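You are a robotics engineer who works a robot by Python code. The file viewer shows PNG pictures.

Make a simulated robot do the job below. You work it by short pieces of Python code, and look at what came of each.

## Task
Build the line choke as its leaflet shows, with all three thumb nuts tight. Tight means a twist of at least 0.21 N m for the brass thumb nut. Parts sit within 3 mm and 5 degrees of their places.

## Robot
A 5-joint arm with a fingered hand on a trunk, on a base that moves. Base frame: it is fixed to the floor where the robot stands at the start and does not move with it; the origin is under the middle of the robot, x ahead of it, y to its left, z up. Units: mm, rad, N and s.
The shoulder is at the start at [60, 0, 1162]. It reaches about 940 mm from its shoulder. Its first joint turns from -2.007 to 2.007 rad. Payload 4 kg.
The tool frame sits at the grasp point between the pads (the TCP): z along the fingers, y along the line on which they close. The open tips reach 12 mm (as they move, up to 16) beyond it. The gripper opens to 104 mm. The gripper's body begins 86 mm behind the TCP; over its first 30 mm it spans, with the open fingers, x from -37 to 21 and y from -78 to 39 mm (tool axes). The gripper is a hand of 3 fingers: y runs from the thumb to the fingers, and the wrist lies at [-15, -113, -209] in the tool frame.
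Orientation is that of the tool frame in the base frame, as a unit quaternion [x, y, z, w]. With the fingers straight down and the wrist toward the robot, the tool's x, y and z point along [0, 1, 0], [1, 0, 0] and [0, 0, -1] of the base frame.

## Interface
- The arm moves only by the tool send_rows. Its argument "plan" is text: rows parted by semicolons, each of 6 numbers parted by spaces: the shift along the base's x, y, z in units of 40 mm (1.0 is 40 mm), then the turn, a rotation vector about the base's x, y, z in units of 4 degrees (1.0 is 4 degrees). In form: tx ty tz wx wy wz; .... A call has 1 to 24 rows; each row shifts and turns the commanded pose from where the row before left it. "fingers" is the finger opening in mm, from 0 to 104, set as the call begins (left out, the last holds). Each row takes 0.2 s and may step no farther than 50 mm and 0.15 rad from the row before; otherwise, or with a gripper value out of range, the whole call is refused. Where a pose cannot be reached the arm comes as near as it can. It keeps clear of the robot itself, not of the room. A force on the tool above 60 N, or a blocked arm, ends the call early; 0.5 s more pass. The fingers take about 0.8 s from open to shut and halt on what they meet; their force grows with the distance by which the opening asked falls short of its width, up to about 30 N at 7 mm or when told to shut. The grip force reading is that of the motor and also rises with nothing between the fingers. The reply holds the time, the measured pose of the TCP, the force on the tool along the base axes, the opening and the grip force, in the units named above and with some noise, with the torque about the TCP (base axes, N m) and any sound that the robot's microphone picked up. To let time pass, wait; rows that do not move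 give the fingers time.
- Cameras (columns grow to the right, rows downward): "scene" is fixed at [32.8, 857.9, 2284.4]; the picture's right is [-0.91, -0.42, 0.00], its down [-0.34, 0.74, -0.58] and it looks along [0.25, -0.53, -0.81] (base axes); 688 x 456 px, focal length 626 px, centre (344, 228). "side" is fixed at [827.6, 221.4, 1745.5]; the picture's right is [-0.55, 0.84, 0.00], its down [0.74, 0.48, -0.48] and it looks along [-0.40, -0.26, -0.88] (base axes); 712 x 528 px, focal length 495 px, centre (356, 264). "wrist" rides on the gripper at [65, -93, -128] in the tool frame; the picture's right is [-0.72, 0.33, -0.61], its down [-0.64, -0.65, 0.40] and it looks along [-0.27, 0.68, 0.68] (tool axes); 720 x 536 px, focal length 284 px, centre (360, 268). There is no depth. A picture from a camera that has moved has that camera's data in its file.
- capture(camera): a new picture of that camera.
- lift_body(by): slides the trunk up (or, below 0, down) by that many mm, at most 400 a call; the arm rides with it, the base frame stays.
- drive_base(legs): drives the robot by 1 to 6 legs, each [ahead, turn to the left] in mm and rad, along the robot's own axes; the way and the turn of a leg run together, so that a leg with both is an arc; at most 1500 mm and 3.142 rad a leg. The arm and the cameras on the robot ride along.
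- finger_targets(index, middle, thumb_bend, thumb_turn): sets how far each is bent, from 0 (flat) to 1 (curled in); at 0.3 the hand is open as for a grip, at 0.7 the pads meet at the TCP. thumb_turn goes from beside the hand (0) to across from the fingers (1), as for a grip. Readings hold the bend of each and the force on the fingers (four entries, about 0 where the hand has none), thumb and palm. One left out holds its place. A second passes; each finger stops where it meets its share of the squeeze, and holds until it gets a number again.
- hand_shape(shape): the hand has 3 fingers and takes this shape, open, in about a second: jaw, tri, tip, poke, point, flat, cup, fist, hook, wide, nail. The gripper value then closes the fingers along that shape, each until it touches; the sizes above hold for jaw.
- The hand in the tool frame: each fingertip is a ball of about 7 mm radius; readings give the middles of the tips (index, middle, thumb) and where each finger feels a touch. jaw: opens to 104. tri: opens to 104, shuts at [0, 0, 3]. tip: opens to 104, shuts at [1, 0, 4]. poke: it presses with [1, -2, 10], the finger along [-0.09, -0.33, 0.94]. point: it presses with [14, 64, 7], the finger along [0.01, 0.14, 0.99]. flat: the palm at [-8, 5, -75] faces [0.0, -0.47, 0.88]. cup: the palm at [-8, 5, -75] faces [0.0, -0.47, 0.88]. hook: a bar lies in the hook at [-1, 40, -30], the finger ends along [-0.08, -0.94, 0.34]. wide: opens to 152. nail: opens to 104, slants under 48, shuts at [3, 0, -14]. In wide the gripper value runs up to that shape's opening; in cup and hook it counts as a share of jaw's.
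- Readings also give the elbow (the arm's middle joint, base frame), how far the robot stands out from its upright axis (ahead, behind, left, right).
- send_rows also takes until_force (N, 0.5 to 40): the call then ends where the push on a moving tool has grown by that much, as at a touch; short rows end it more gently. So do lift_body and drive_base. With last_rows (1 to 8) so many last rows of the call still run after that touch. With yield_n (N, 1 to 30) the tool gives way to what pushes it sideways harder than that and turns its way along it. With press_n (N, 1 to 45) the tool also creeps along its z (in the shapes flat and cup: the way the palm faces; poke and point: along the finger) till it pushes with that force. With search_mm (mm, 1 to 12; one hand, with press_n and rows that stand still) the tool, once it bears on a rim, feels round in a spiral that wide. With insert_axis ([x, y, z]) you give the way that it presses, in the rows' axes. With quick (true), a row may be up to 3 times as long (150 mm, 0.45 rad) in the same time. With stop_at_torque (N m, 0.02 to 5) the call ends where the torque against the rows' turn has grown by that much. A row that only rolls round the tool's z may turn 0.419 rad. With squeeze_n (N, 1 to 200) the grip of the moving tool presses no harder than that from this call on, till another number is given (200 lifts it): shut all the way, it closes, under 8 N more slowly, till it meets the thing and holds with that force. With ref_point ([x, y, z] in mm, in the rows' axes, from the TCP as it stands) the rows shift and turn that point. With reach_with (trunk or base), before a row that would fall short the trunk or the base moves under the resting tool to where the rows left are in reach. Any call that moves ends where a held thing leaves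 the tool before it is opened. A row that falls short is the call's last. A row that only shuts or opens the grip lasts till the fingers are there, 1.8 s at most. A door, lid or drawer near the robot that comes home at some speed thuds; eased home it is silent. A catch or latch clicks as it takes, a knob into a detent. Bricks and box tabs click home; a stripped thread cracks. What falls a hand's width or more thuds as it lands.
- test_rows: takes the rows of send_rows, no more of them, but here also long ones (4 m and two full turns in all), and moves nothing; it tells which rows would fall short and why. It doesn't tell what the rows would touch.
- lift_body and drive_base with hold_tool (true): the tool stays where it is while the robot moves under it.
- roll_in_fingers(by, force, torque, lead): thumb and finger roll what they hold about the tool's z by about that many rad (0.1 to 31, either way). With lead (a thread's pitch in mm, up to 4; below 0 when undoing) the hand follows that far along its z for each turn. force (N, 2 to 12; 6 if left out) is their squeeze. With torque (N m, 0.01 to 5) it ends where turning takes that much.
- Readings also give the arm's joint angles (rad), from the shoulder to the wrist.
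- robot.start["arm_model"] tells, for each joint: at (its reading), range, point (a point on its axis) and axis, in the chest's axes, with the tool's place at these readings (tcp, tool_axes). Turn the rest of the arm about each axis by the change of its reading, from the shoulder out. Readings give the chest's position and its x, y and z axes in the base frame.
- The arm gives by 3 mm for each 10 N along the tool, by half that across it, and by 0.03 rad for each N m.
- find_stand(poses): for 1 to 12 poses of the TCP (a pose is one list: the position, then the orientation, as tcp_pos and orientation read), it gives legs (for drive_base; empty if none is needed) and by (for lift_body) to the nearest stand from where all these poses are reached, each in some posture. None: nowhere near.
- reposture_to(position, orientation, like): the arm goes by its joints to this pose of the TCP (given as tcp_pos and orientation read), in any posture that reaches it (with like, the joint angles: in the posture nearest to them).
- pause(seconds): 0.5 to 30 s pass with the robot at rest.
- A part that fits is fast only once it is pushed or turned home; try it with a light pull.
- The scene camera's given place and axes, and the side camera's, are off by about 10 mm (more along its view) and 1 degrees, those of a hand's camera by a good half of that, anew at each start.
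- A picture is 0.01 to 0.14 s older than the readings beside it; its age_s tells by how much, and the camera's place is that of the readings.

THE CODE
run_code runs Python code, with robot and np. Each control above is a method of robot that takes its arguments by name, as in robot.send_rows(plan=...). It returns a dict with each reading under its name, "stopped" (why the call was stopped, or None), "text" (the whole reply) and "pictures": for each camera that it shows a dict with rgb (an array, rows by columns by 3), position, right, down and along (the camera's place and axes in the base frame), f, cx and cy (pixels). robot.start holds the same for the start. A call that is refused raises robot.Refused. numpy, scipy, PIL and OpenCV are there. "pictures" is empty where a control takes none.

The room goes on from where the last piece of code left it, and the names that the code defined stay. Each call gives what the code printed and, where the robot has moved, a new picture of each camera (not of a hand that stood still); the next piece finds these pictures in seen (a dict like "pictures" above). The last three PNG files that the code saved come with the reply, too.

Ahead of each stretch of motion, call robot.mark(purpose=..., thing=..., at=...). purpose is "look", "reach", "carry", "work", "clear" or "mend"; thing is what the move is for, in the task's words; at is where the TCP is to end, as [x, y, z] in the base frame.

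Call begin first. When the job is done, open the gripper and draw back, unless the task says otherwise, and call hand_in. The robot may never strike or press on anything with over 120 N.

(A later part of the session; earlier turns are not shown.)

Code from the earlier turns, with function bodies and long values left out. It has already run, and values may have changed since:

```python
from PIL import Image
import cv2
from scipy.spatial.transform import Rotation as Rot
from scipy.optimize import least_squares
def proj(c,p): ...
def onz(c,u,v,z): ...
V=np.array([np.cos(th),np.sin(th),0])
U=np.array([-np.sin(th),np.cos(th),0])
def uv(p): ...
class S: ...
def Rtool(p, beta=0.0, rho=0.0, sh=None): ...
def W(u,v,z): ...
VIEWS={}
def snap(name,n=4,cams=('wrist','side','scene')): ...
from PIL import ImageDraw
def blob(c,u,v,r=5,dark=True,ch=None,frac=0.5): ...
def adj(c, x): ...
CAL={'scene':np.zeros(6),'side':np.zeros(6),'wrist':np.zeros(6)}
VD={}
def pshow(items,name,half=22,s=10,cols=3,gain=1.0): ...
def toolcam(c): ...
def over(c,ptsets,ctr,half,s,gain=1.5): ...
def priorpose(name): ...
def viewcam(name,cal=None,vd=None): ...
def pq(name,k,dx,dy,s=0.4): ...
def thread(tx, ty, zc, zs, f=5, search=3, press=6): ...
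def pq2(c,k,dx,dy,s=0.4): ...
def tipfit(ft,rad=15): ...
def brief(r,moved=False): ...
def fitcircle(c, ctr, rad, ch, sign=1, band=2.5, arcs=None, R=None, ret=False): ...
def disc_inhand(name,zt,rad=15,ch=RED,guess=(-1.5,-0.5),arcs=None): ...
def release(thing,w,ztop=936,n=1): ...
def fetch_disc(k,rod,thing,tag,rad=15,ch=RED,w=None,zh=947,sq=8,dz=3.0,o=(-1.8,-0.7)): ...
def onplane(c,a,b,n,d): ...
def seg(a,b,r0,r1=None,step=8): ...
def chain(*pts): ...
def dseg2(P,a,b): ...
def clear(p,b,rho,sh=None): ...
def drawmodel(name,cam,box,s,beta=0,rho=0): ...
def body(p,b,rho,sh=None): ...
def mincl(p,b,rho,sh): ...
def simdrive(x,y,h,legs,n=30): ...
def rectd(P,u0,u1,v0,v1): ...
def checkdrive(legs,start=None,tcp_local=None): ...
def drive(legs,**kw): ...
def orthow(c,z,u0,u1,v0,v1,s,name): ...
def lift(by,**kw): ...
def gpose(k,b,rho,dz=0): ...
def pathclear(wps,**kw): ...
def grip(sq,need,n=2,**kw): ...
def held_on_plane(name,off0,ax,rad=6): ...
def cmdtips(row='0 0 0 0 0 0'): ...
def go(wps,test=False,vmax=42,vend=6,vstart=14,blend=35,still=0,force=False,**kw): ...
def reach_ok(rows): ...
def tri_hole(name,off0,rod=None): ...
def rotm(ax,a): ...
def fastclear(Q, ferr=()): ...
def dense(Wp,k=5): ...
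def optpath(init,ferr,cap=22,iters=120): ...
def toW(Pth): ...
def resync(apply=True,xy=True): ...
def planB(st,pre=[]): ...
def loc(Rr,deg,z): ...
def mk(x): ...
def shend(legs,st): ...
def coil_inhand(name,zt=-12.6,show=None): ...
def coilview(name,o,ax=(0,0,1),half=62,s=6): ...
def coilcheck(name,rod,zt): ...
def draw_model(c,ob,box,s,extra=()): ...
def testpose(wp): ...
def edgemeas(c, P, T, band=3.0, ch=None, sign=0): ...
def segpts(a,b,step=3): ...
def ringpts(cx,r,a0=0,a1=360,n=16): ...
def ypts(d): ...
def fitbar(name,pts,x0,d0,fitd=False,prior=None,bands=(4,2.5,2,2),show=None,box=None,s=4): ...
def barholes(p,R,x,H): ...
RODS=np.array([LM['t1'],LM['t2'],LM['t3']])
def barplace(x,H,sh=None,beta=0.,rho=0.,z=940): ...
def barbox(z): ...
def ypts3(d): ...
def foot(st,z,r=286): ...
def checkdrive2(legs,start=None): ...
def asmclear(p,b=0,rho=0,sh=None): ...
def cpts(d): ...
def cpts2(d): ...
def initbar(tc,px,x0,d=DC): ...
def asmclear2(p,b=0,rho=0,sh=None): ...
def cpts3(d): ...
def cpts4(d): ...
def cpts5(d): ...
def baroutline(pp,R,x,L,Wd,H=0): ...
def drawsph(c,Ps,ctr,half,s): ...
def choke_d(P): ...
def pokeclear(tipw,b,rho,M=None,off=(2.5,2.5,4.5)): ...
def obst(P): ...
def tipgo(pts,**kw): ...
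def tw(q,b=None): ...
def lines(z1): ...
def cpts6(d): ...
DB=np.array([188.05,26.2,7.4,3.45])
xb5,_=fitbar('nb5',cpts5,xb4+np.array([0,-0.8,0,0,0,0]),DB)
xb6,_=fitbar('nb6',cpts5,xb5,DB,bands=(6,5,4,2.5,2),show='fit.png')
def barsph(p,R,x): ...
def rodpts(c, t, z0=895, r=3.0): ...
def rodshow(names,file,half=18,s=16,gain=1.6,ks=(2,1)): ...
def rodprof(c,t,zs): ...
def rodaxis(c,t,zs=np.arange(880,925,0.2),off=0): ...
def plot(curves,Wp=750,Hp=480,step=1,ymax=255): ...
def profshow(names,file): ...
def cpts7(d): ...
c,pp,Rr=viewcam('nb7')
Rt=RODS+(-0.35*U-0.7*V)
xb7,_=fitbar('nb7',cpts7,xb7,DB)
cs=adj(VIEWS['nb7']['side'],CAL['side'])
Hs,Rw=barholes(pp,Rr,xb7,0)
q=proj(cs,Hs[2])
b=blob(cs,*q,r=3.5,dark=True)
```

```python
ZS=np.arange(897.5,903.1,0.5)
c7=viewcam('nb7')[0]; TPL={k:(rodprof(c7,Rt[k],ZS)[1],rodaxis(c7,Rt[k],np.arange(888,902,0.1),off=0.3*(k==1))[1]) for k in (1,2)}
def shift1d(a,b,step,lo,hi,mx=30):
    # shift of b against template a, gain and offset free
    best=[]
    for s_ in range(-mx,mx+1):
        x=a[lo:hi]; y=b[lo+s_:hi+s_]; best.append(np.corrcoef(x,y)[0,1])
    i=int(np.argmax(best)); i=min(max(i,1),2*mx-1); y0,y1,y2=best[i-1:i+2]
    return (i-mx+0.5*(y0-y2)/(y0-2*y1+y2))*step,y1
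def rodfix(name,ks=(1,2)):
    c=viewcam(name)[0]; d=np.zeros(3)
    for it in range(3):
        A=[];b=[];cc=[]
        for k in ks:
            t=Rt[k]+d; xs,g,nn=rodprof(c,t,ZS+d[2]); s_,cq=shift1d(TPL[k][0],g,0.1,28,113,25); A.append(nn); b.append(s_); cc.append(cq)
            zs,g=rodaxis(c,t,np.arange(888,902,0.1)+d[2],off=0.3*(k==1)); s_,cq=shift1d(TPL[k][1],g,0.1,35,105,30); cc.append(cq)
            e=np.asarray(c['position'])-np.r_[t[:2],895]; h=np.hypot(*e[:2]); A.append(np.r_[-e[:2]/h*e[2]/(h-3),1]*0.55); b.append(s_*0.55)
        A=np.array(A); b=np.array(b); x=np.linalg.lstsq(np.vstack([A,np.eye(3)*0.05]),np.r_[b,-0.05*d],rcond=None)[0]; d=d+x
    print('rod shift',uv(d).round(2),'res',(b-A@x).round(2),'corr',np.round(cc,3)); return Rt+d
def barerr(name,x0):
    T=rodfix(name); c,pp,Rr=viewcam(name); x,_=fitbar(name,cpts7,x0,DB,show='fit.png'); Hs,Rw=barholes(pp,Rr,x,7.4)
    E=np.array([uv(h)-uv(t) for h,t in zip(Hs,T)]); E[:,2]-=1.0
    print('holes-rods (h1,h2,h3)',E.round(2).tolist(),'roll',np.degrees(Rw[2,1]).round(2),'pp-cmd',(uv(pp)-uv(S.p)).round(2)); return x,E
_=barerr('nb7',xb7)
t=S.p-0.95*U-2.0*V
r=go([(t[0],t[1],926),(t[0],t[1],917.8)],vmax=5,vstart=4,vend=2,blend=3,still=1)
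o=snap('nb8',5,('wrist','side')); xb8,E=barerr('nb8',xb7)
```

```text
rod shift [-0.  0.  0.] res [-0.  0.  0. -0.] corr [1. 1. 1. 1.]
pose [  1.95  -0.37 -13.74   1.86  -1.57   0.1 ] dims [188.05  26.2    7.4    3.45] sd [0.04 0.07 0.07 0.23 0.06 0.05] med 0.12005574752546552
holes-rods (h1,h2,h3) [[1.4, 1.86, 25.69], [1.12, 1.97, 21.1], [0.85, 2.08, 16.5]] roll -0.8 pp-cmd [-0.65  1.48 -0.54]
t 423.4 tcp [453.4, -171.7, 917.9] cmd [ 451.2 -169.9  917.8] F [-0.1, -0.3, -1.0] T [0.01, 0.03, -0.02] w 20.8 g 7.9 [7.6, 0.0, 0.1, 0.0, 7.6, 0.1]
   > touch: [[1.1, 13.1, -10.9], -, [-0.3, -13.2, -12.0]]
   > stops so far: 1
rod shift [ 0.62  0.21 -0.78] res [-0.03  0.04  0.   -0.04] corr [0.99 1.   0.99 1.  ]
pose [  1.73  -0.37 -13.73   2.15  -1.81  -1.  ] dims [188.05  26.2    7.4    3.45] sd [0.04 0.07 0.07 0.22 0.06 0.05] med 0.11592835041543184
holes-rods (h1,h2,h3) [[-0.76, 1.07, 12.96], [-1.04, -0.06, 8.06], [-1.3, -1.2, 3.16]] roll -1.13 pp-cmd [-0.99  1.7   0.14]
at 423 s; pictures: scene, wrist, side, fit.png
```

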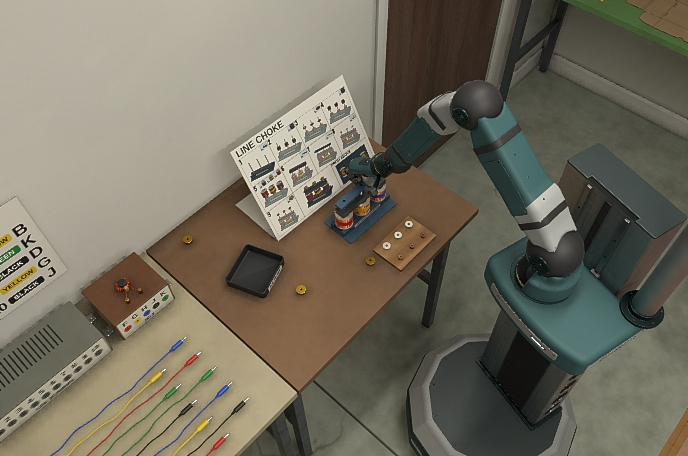

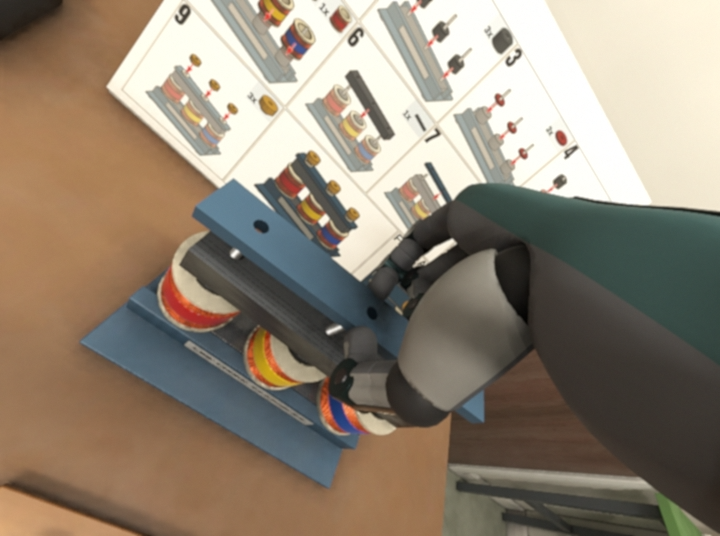

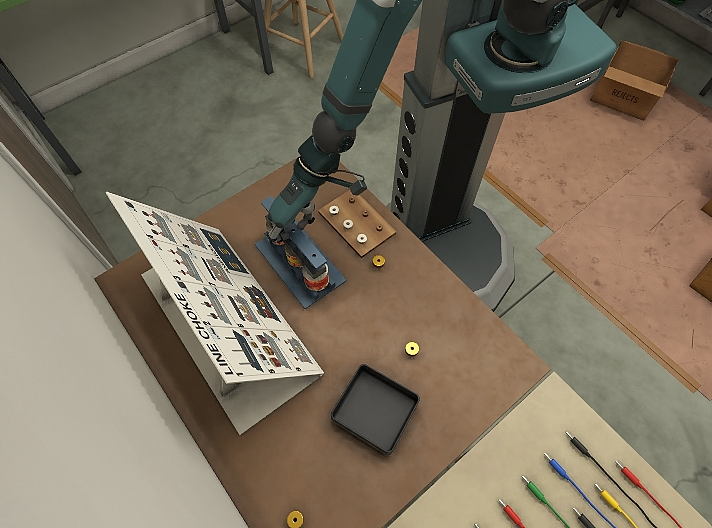

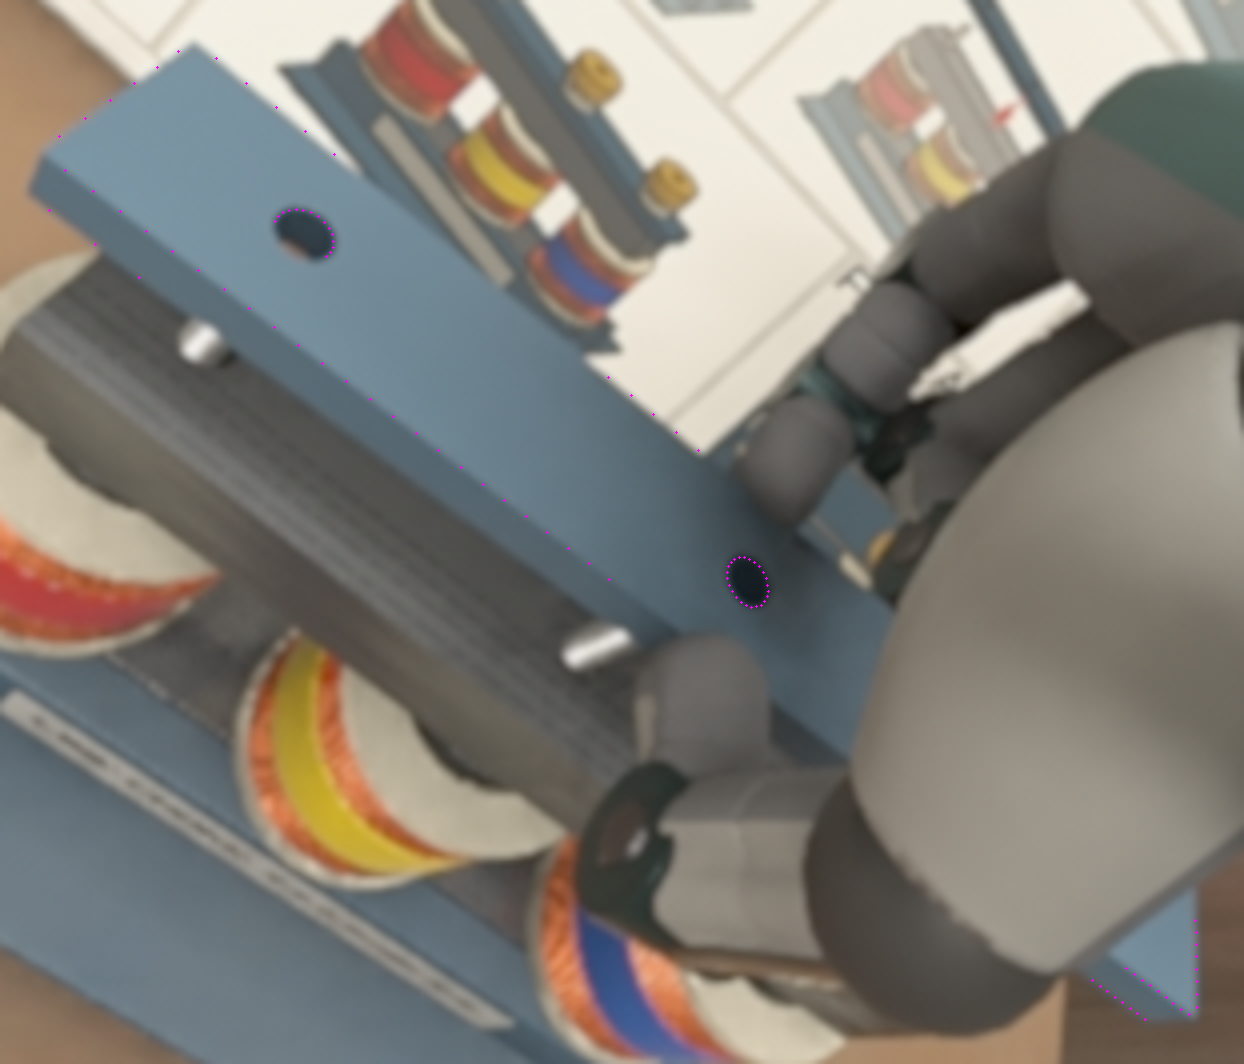

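```python
o=snap('nb9',4,('wrist',)); xb9,E9=barerr('nb9',xb8)
if abs(xb9[5]-xb8[5])<0.25:
    e=(E[2]+E9[2])/2; t=S.p-e[0]*U-e[1]*V; z0=S.p[2]
    r=go([(t[0],t[1],z0-1.0)],vmax=1.2,vstart=1.2,vend=1.0,still=1)
    o=snap('nb10',4,('wrist',)); xb10,E=barerr('nb10',xb9)
```

```text
rod shift [ 0.63  0.2  -0.77] res [-0.03  0.04  0.   -0.04] corr [0.99 1.   0.99 1.  ]
pose [  1.72  -0.38 -13.75   2.2   -1.8   -1.01] dims [188.05  26.2    7.4    3.45] sd [0.04 0.07 0.07 0.21 0.06 0.05] med 0.10211086753223193
holes-rods (h1,h2,h3) [[-0.77, 1.08, 12.95], [-1.04, -0.07, 8.07], [-1.31, -1.22, 3.18]] roll -1.18 pp-cmd [-0.99  1.7   0.14]
t 424.0 tcp [454.7, -171.8, 914.6] cmd [ 452.8 -169.   916.8] F [0.1, -0.3, 0.3] T [0.02, 0.03, 0.02] w 20.8 g 8.5 [7.7, 0.0, 0.0, 0.0, 7.6, 0.0]
   > touch: [[0.6, 13.3, -11.4], -, [0.1, -12.4, -12.1]]
   > stops so far: 1
rod shift [ 0.32 -0.02 -0.23] res [-0.01  0.02 -0.   -0.02] corr [0.99 1.   0.98 1.  ]
pose [  1.72  -0.38 -13.73   2.26  -1.82  -1.02] dims [188.05  26.2    7.4    3.45] sd [0.04 0.07 0.07 0.21 0.06 0.05] med 0.10900578993427203
holes-rods (h1,h2,h3) [[-0.11, 2.48, 10.29], [-0.39, 1.25, 5.38], [-0.66, 0.02, 0.47]] roll -1.27 pp-cmd [-1.94  1.6  -0.99]
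at 424 s; pictures: scene, wrist, side, fit.png
```

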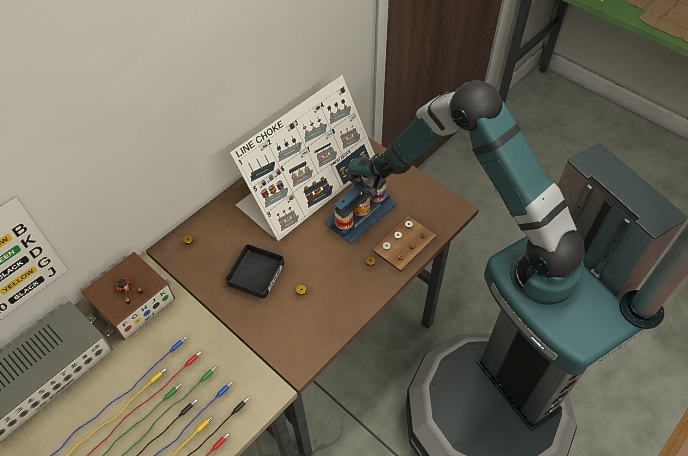

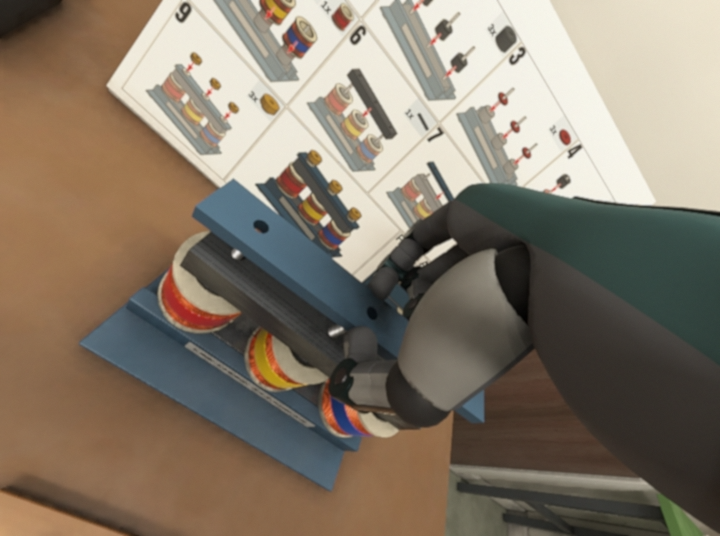

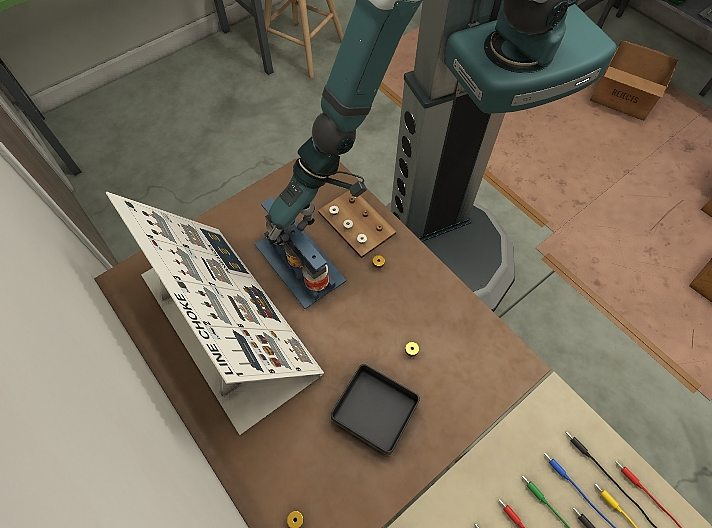

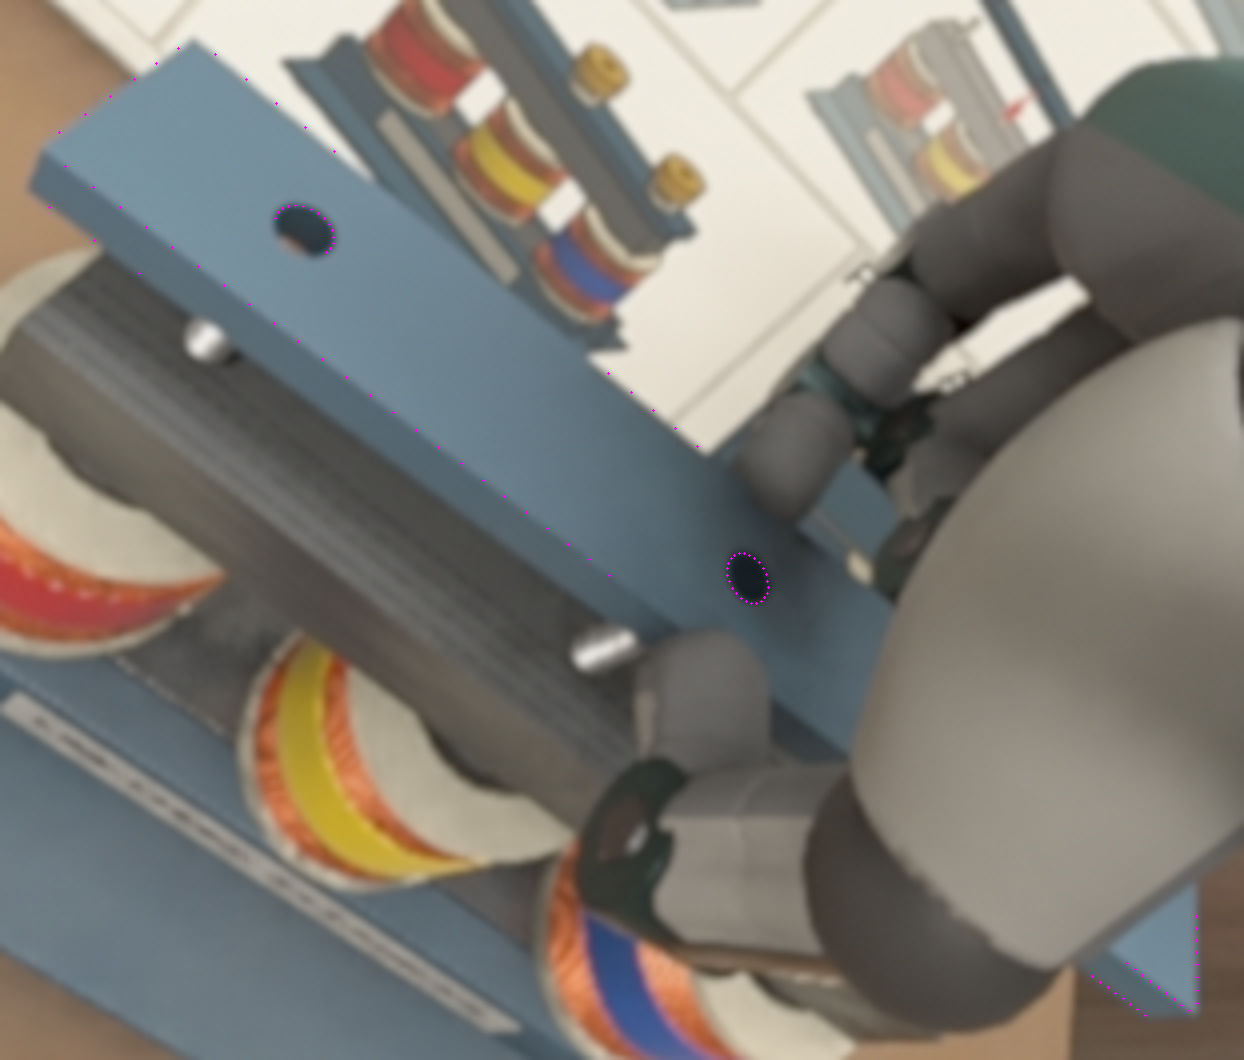

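```python
t=S.p+0.5*U; z0=S.p[2]
r=go([(t[0],t[1],z0-0.3),(t[0],t[1],z0-2.2)],vmax=1.0,vstart=0.7,vend=0.8,blend=0.2,still=1)
o=snap('nb11',4,('wrist',)); xb11,E=barerr('nb11',xb10)
```

```text
t 424.9 tcp [453.7, -169.5, 913.3] cmd [ 453.  -168.5  914.6] F [-0.3, 0.4, -1.6] T [-0.01, 0.05, -0.01] w 20.6 g 7.6 [7.0, 0.0, 0.1, 0.0, 7.0, 0.1]
   > touch: [[-2.3, 11.6, -7.7], -, [-1.3, -13.1, -6.5]]
   > stops so far: 1
rod shift [ 1.69 -1.44  1.03] res [-0.07  0.15 -0.02 -0.14] corr [0.96 1.   0.31 0.97]
pose [  1.82  -0.43 -12.57   2.77  -3.8   -0.31] dims [188.05  26.2    7.4    3.45] sd [0.04 0.07 0.07 0.21 0.06 0.05] med 0.11488455048859478
holes-rods (h1,h2,h3) [[0.35, 2.42, 8.21], [-0.15, 2.01, 0.92], [-0.64, 1.58, -6.37]] roll -1.73 pp-cmd [-0.63  1.03 -0.85]
at 425 s; pictures: scene, wrist, side, fit.png
```

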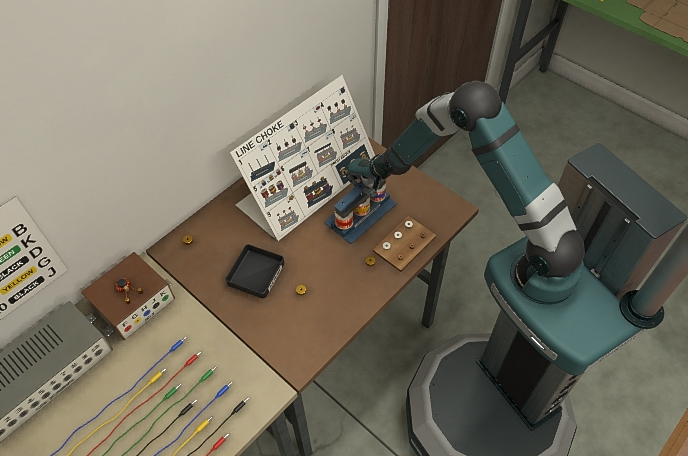

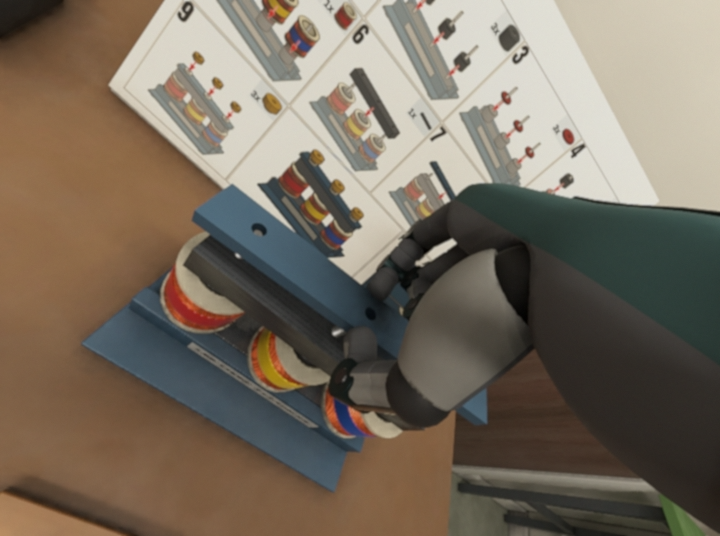

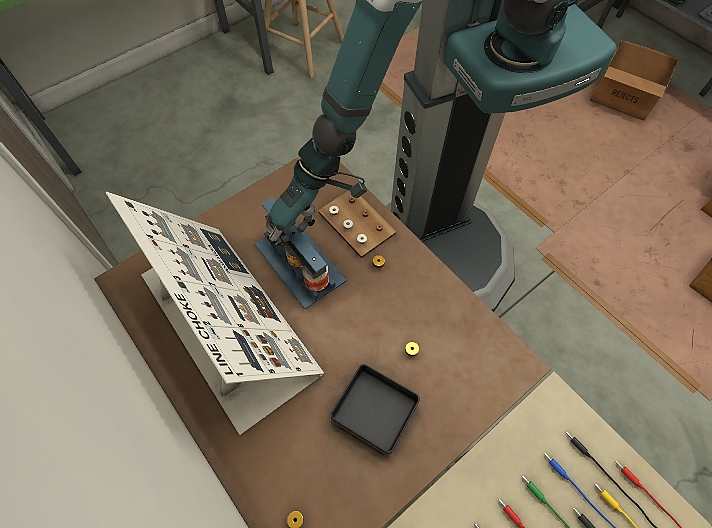

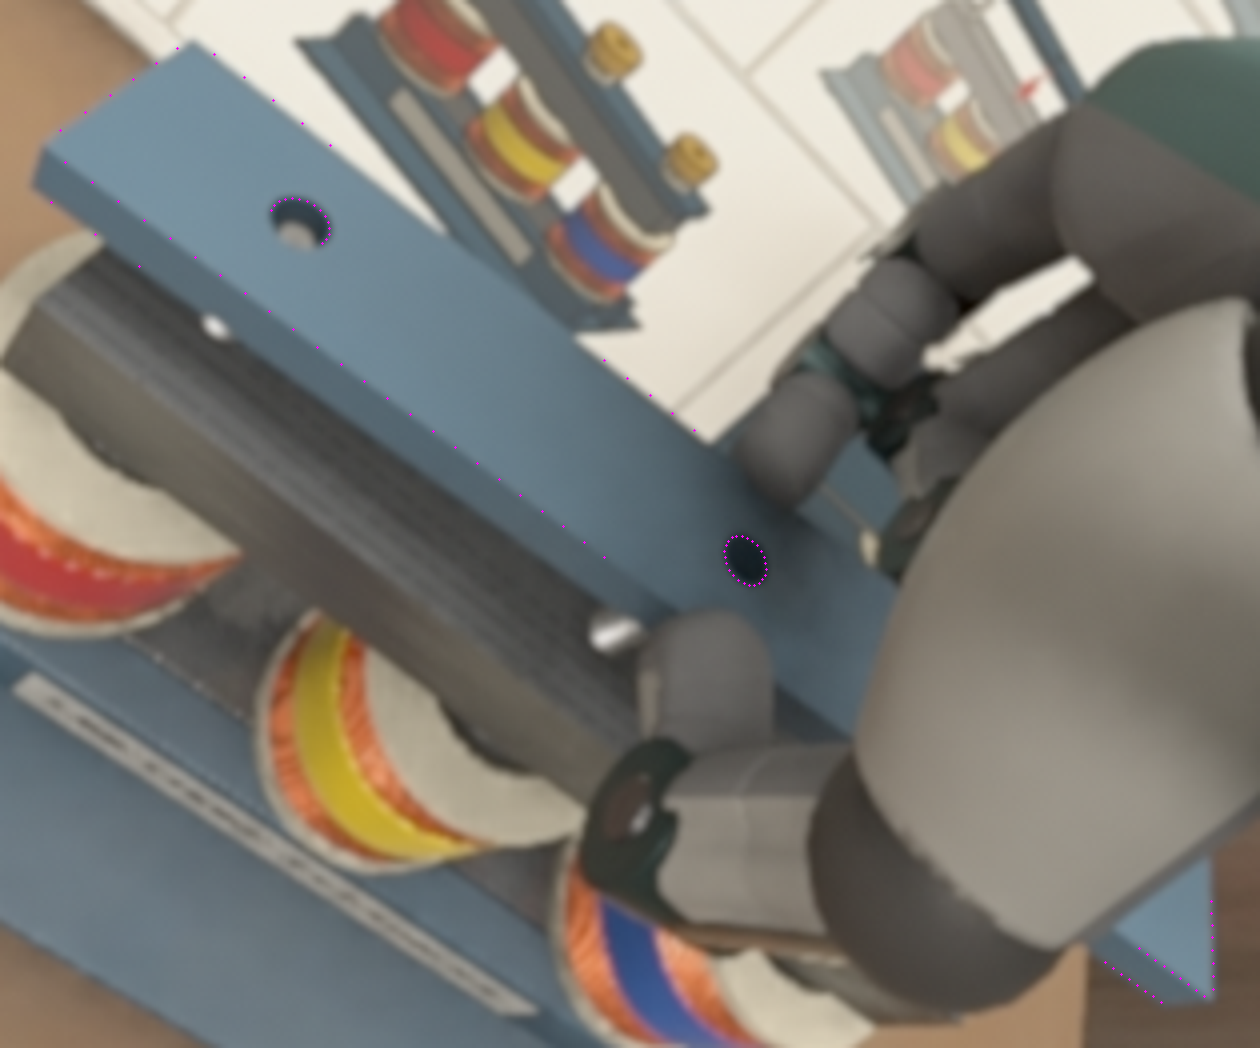

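```python
def gray8(c): return np.clip(np.asarray(c['rgb'],np.float32).mean(2),0,255).astype(np.uint8)
def lift3(c,q,kind):
    if kind=='leaf':
        p0=W(0,585,804); n=np.cross(U+0.025*V,0.5*V+0.866*np.array([0,0,1.])); 
    elif kind=='yside': p0=W(-20,465,880); n=V-0.025*U
    else: p0=np.array([0,0,kind]); n=np.array([0,0,1.])
    a=onz(c,q[0],q[1],800.); o_=np.asarray(c['position']); d=a-o_
    if d[2]>0 and kind!='leaf': d=-d
    return o_+d*((p0-o_)@n)/(d@n)
REF='nb10'; cR=viewcam(REF)[0]; TR=rodfix(REF)
FE=[((82,344),804),((331,489),804),((128,303),804),((185,342),815),((313,424),815),((172,312),850),((205,330),840),((258,360),850),((275,387),840),((187,262),893),((240,313),872),((325,379),872),((335,425),845),((108,87),'leaf'),((195,60),'leaf'),((270,102),'leaf'),((165,105),'leaf'),((305,155),'leaf'),((352,213),'leaf'),((345,95),'leaf'),((385,135),'leaf'),((440,170),'leaf')]
FP=np.array([lift3(cR,q,k) for q,k in FE]); FQ=np.array([q for q,k in FE],np.float32)
def track(name,ref=REF,FP=FP,FQ=FQ,TR=TR):
    c0_=viewcam(name,vd=np.zeros(6))[0]; g0=gray8(VIEWS[ref]['wrist']); g1=gray8(VIEWS[name]['wrist'])
    g1=np.clip(g1*(np.median(g0[330:480,20:120])/np.median(g1[330:480,20:120])),0,255).astype(np.uint8)
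    init=(proj(c0_,FP)-.5).astype(np.float32)
    q,st,er=cv2.calcOpticalFlowPyrLK(g0,g1,(FQ-.5).reshape(-1,1,2),init.reshape(-1,1,2).copy(),winSize=(17,17),maxLevel=1,flags=cv2.OPTFLOW_USE_INITIAL_FLOW,criteria=(3,50,0.002))
    q=q.reshape(-1,2)+.5; ok=st.ravel()>0
    f=lambda x:np.r_[((proj(viewcam(name,vd=x)[0],FP)-q)[ok]).ravel()/0.15,x/np.r_[[2]*3,[0.005]*3]]
    s_=least_squares(f,np.zeros(6),x_scale=[1,1,1,.002,.002,.002],loss='cauchy'); VD[name]=s_.x
    print('track',uv(s_.x[:3]).round(2),np.degrees(s_.x[3:]).round(2),'med px',(np.median(np.abs(s_.fun[:-6]))*0.15).round(2),ok.sum())
def barerr2(name,x0):
    track(name); c,pp,Rr=viewcam(name); x,_=fitbar(name,cpts7,x0,DB,show='fit.png'); Hs,Rw=barholes(pp,Rr,x,7.4)
    E=np.array([uv(h)-uv(t) for h,t in zip(Hs,TR)]); E[:,2]-=1.0
    print('holes-rods (h1,h2,h3)',E.round(2).tolist(),'roll',np.degrees(Rw[2,1]).round(2),'pp-cmd',(uv(pp)-uv(S.p)).round(2)); return x,E
_=barerr2('nb9',xb9); xb11,E=barerr2('nb11',xb11)
c=viewcam('nb11')[0]; ims=[over(c,[rodpts(c,TR[k]+[0,0,1.0])],TR[k]-[0,0,5],26,14,1.7) for k in (2,1)]
M=Image.new('RGB',(1456,728)); M.paste(ims[0],(0,0)); M.paste(ims[1],(728,0)); M.save('rods.png')
```

```text
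rod shift [ 0.32 -0.02 -0.23] res [-0.01  0.02 -0.   -0.02] corr [0.99 1.   0.98 1.  ]
track [-0.27 -0.18  0.36] [-0.04  0.01  0.02] med px 0.06 22
pose [  1.72  -0.38 -13.75   2.2   -1.79  -1.01] dims [188.05  26.2    7.4    3.45] sd [0.04 0.07 0.07 0.21 0.06 0.05] med 0.10233218640464707
holes-rods (h1,h2,h3) [[-0.72, 1.14, 12.82], [-1.0, -0.04, 7.89], [-1.27, -1.22, 2.96]] roll -1.18 pp-cmd [-3.06  0.31  3.7 ]
track [-0.67  0.5  -0.14] [ 0.06 -0.01  0.02] med px 0.06 22
pose [  1.82  -0.43 -12.57   2.77  -3.8   -0.31] dims [188.05  26.2    7.4    3.45] sd [0.04 0.07 0.07 0.21 0.06 0.05] med 0.11638425085279405
holes-rods (h1,h2,h3) [[1.03, 1.52, 9.26], [0.54, 1.08, 2.04], [0.06, 0.64, -5.18]] roll -1.74 pp-cmd [-1.3   1.53 -0.99]
at 425 s; pictures: fit.png, rods.png
```

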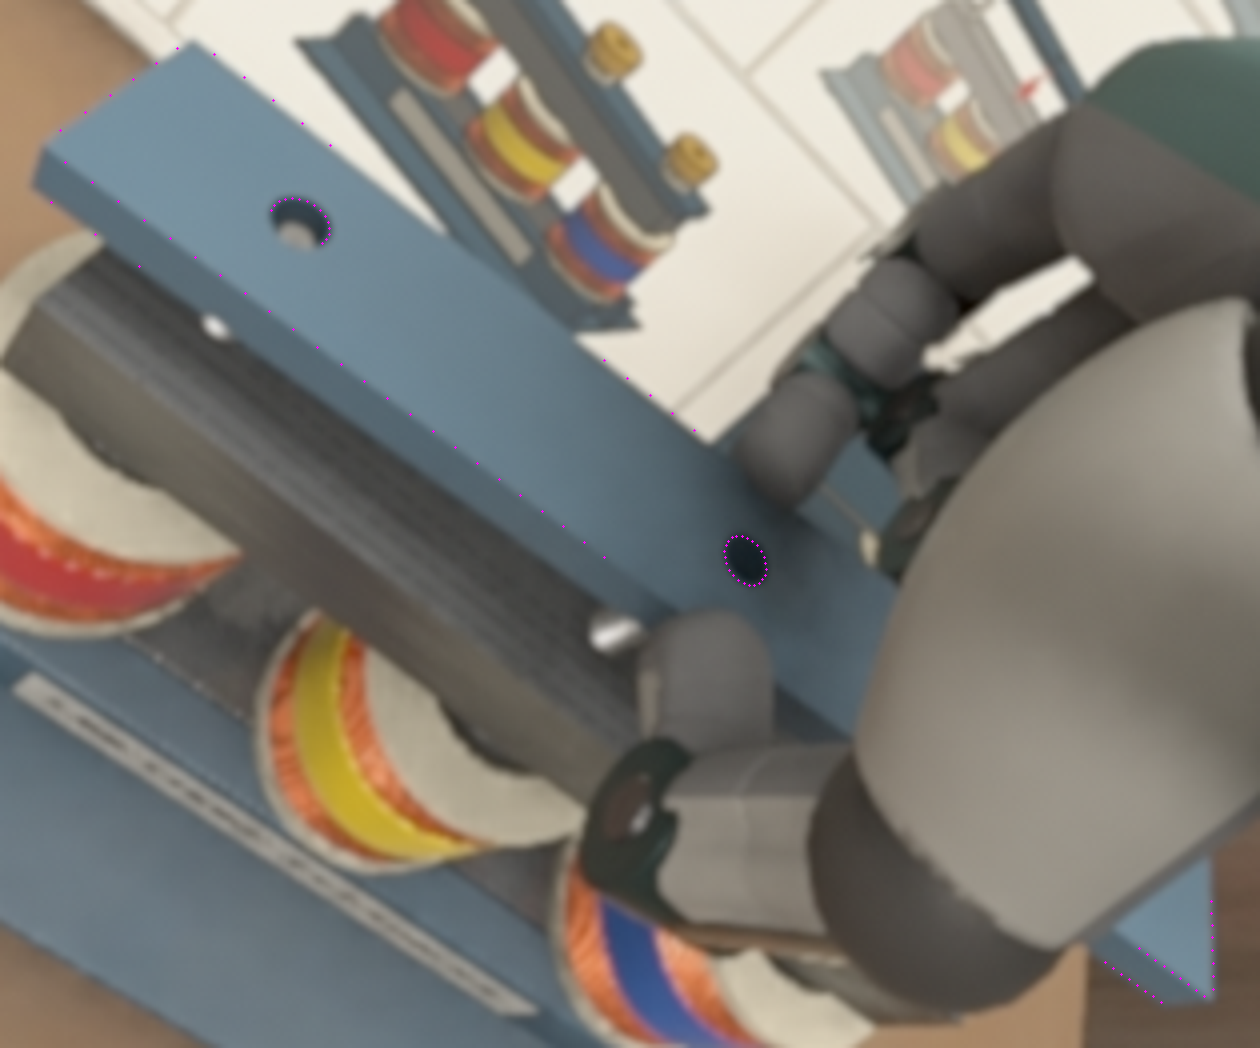

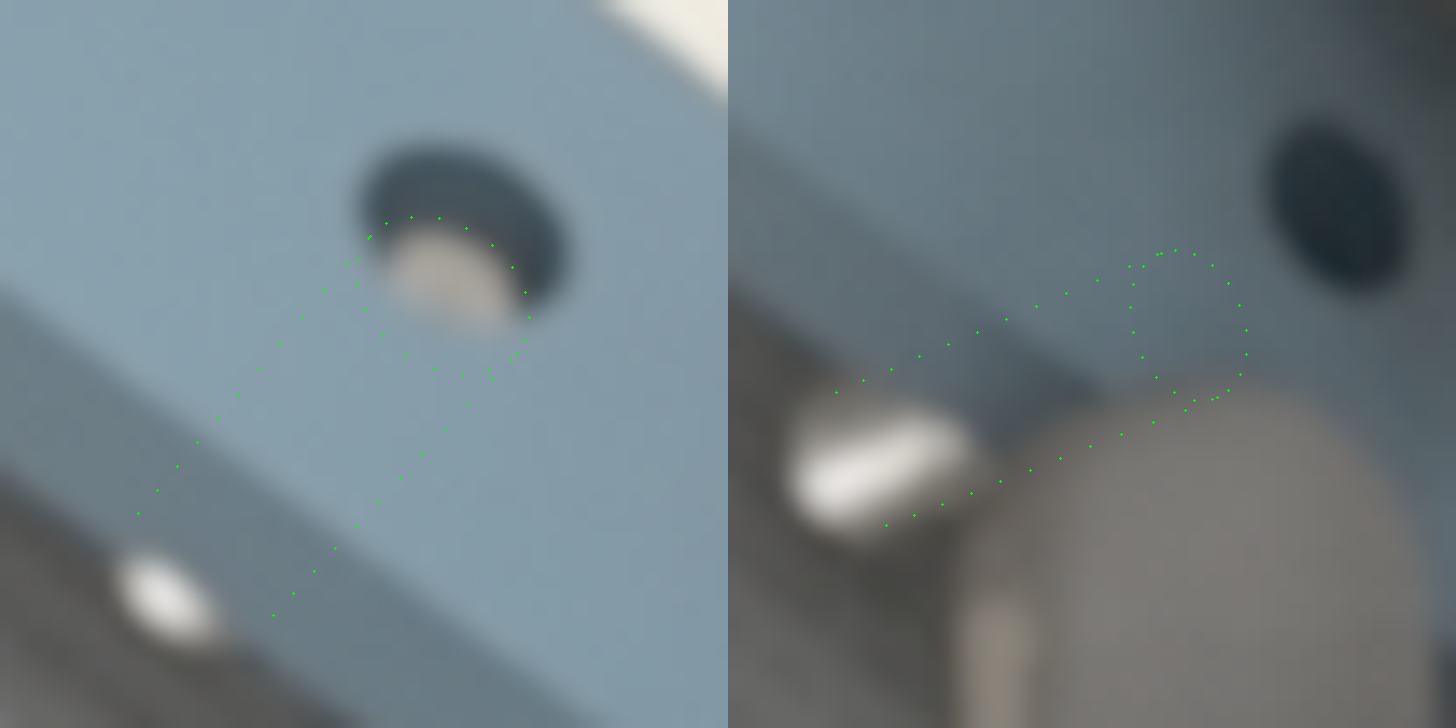

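```python
t=S.p-0.6*U-1.1*V; z0=S.p[2]
r=go([(t[0],t[1],z0-0.2),(t[0],t[1],z0-3.6)],vmax=1.3,vstart=1.2,vend=1.0,blend=0.2,still=1)
o=snap('nb12',4,('wrist',)); xb12,E=barerr2('nb12',xb11)
```

```text
t 425.7 tcp [454.6, -171.3, 913.3] cmd [ 453.  -168.5  914.6] F [0.0, -0.2, 0.3] T [0.07, -0.04, 0.02] w 4.1 g 0.0 [0.1, 0.0, 0.0, 0.1, 0.0, 0.0]
   > stops so far: 1
   > stopped in row 2: the held thing left the tool; the commanded pose is now the measured one
track [-0.13 -0.62 -0.22] [ 0.01 -0.   -0.03] med px 0.07 22
pose [ -0.56  -1.34 -14.87  14.44  -0.28  -3.66] dims [188.05  26.2    7.4    3.45] sd [0.14 0.29 0.34 0.47 0.28 0.28] med 0.26127725938964896
holes-rods (h1,h2,h3) [[-1.68, 2.45, 7.07], [-1.88, -2.01, 4.58], [-2.07, -6.47, 2.08]] roll -13.38 pp-cmd [-1.91  0.94 -0.99]
at 426 s; pictures: scene, wrist, side, fit.png
```

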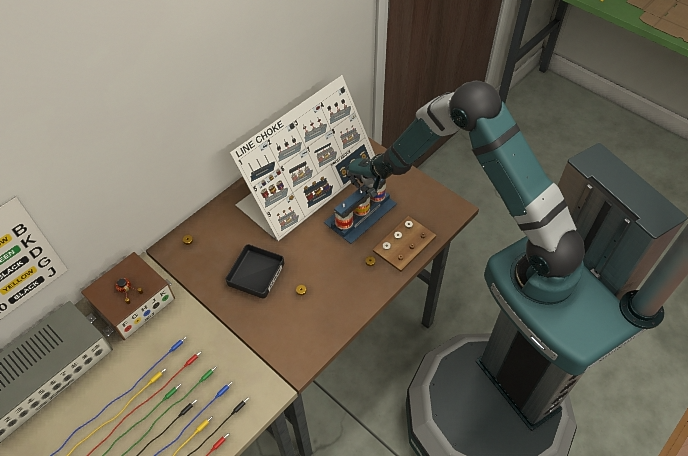

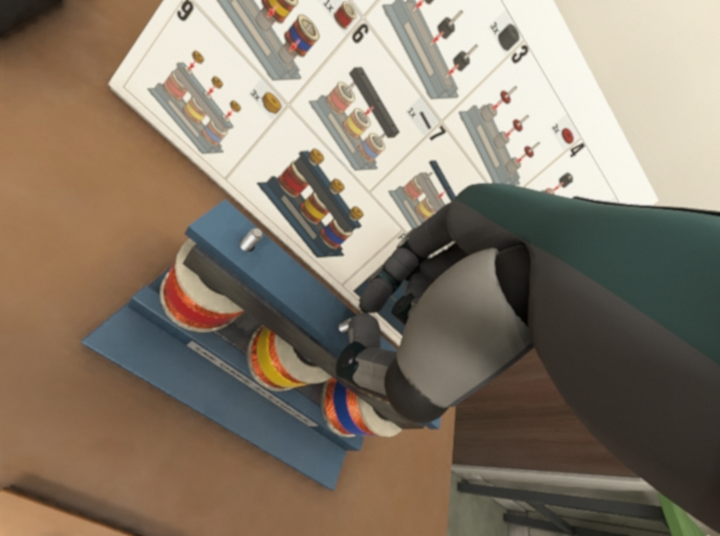

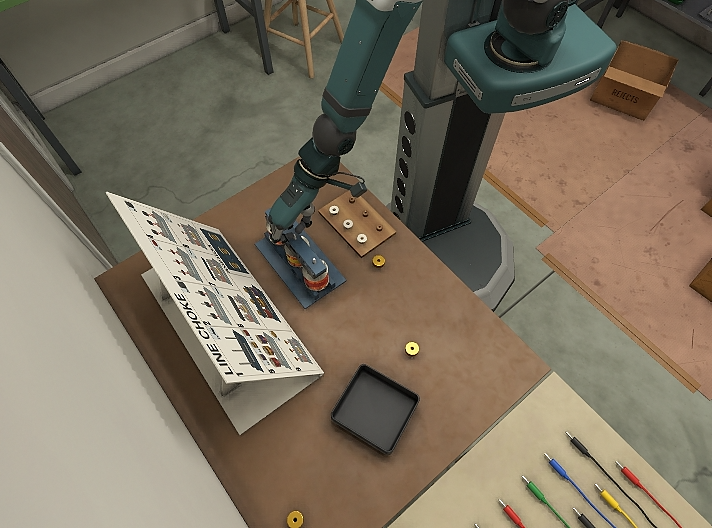

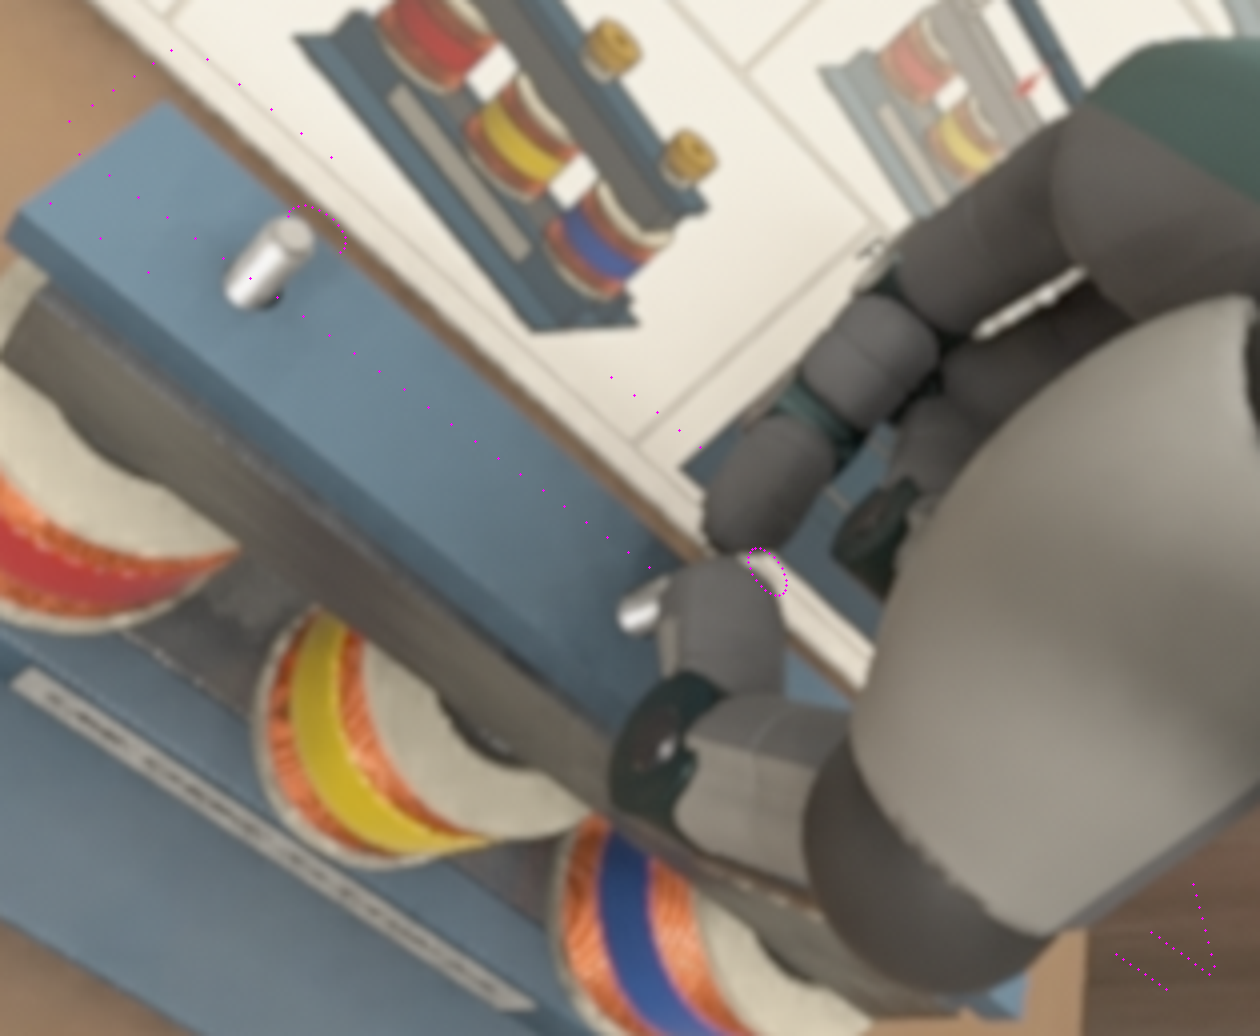

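```python
c,pp,Rr=viewcam('nb12'); tc=toolcam(VIEWS['nb12']['wrist'])
Rw=np.c_[ (TR[2]-TR[0])/np.linalg.norm(TR[2]-TR[0]), np.zeros(3), [0,0,-1.]]; Rw[:,1]=np.cross(Rw[:,2],Rw[:,0])
x0=np.r_[Rr.T@(np.r_[TR[1][:2],902.3]-pp),np.degrees(Rot.from_matrix(Rr.T@Rw).as_rotvec())]
def cpts8(d):
    L,Wd,H,rh=d; l,w=L/2,Wd/2
    E=[segpts((l-3,w,0),(76,w,0)),segpts((60,w,0),(10,w,0)),segpts((l,-w+3,0),(l,w-3,0)),segpts((l-3,-w,0),(10,-w,0)),segpts((l-3,-w,H),(78,-w,H)),segpts((-l,-w+2,0),(-l,-4,0),1.5),segpts((-l+2,-w,0),(-84,-w,0),1.5)]
    return np.vstack([e[0] for e in E]),np.vstack([e[1] for e in E])
x,_=fitbar('nb12',cpts8,x0,DB,show='fit.png'); Hs,Rb=barholes(pp,Rr,x,0); print([(uv(h)-uv(t)).round(2) for h,t in zip(Hs,TR)], Hs[:,2], np.degrees(Rb[2,1]))
resync(); print(uv(S.p))
items=[]; WS=[]
for n in ('now0','nb0','en'):
    cc_=viewcam(n)[0]
    for g in [(26,345),(-24,345),(-74,345)]:
        q=proj(cc_,W(*g,821.5))
        if 5<q[0]<715 and 5<q[1]<530: items.append((cc_,W(*g,821.5),[4,11],n))
cs=adj(VIEWS['nb8']['side'],CAL['side'])
for g in [(26,345),(-24,345),(-74,345)]: items.append((cs,W(*g,821.5),[4,11],'side'))
pshow(items,'wash.png',half=22,s=9,cols=4)
```

```text
pose [ 1.42 -1.33 10.84  0.89  2.56  0.2 ] dims [188.05  26.2    7.4    3.45] sd [0.2  0.24 0.32 0.41 0.33 0.21] med 0.05697597150353058
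[array([ -0.44,   0.01, -13.48]), array([ -0.57,   0.23, -12.99]), array([ -0.69,   0.44, -12.5 ])] [902.22 902.7  903.19] 0.1838448689835727
cmd offset [ 0.46 -2.53 -0.98]
[-21.72 484.12 913.62]
at 426 s; pictures: scene, wrist, side, fit.png, wash.png
```

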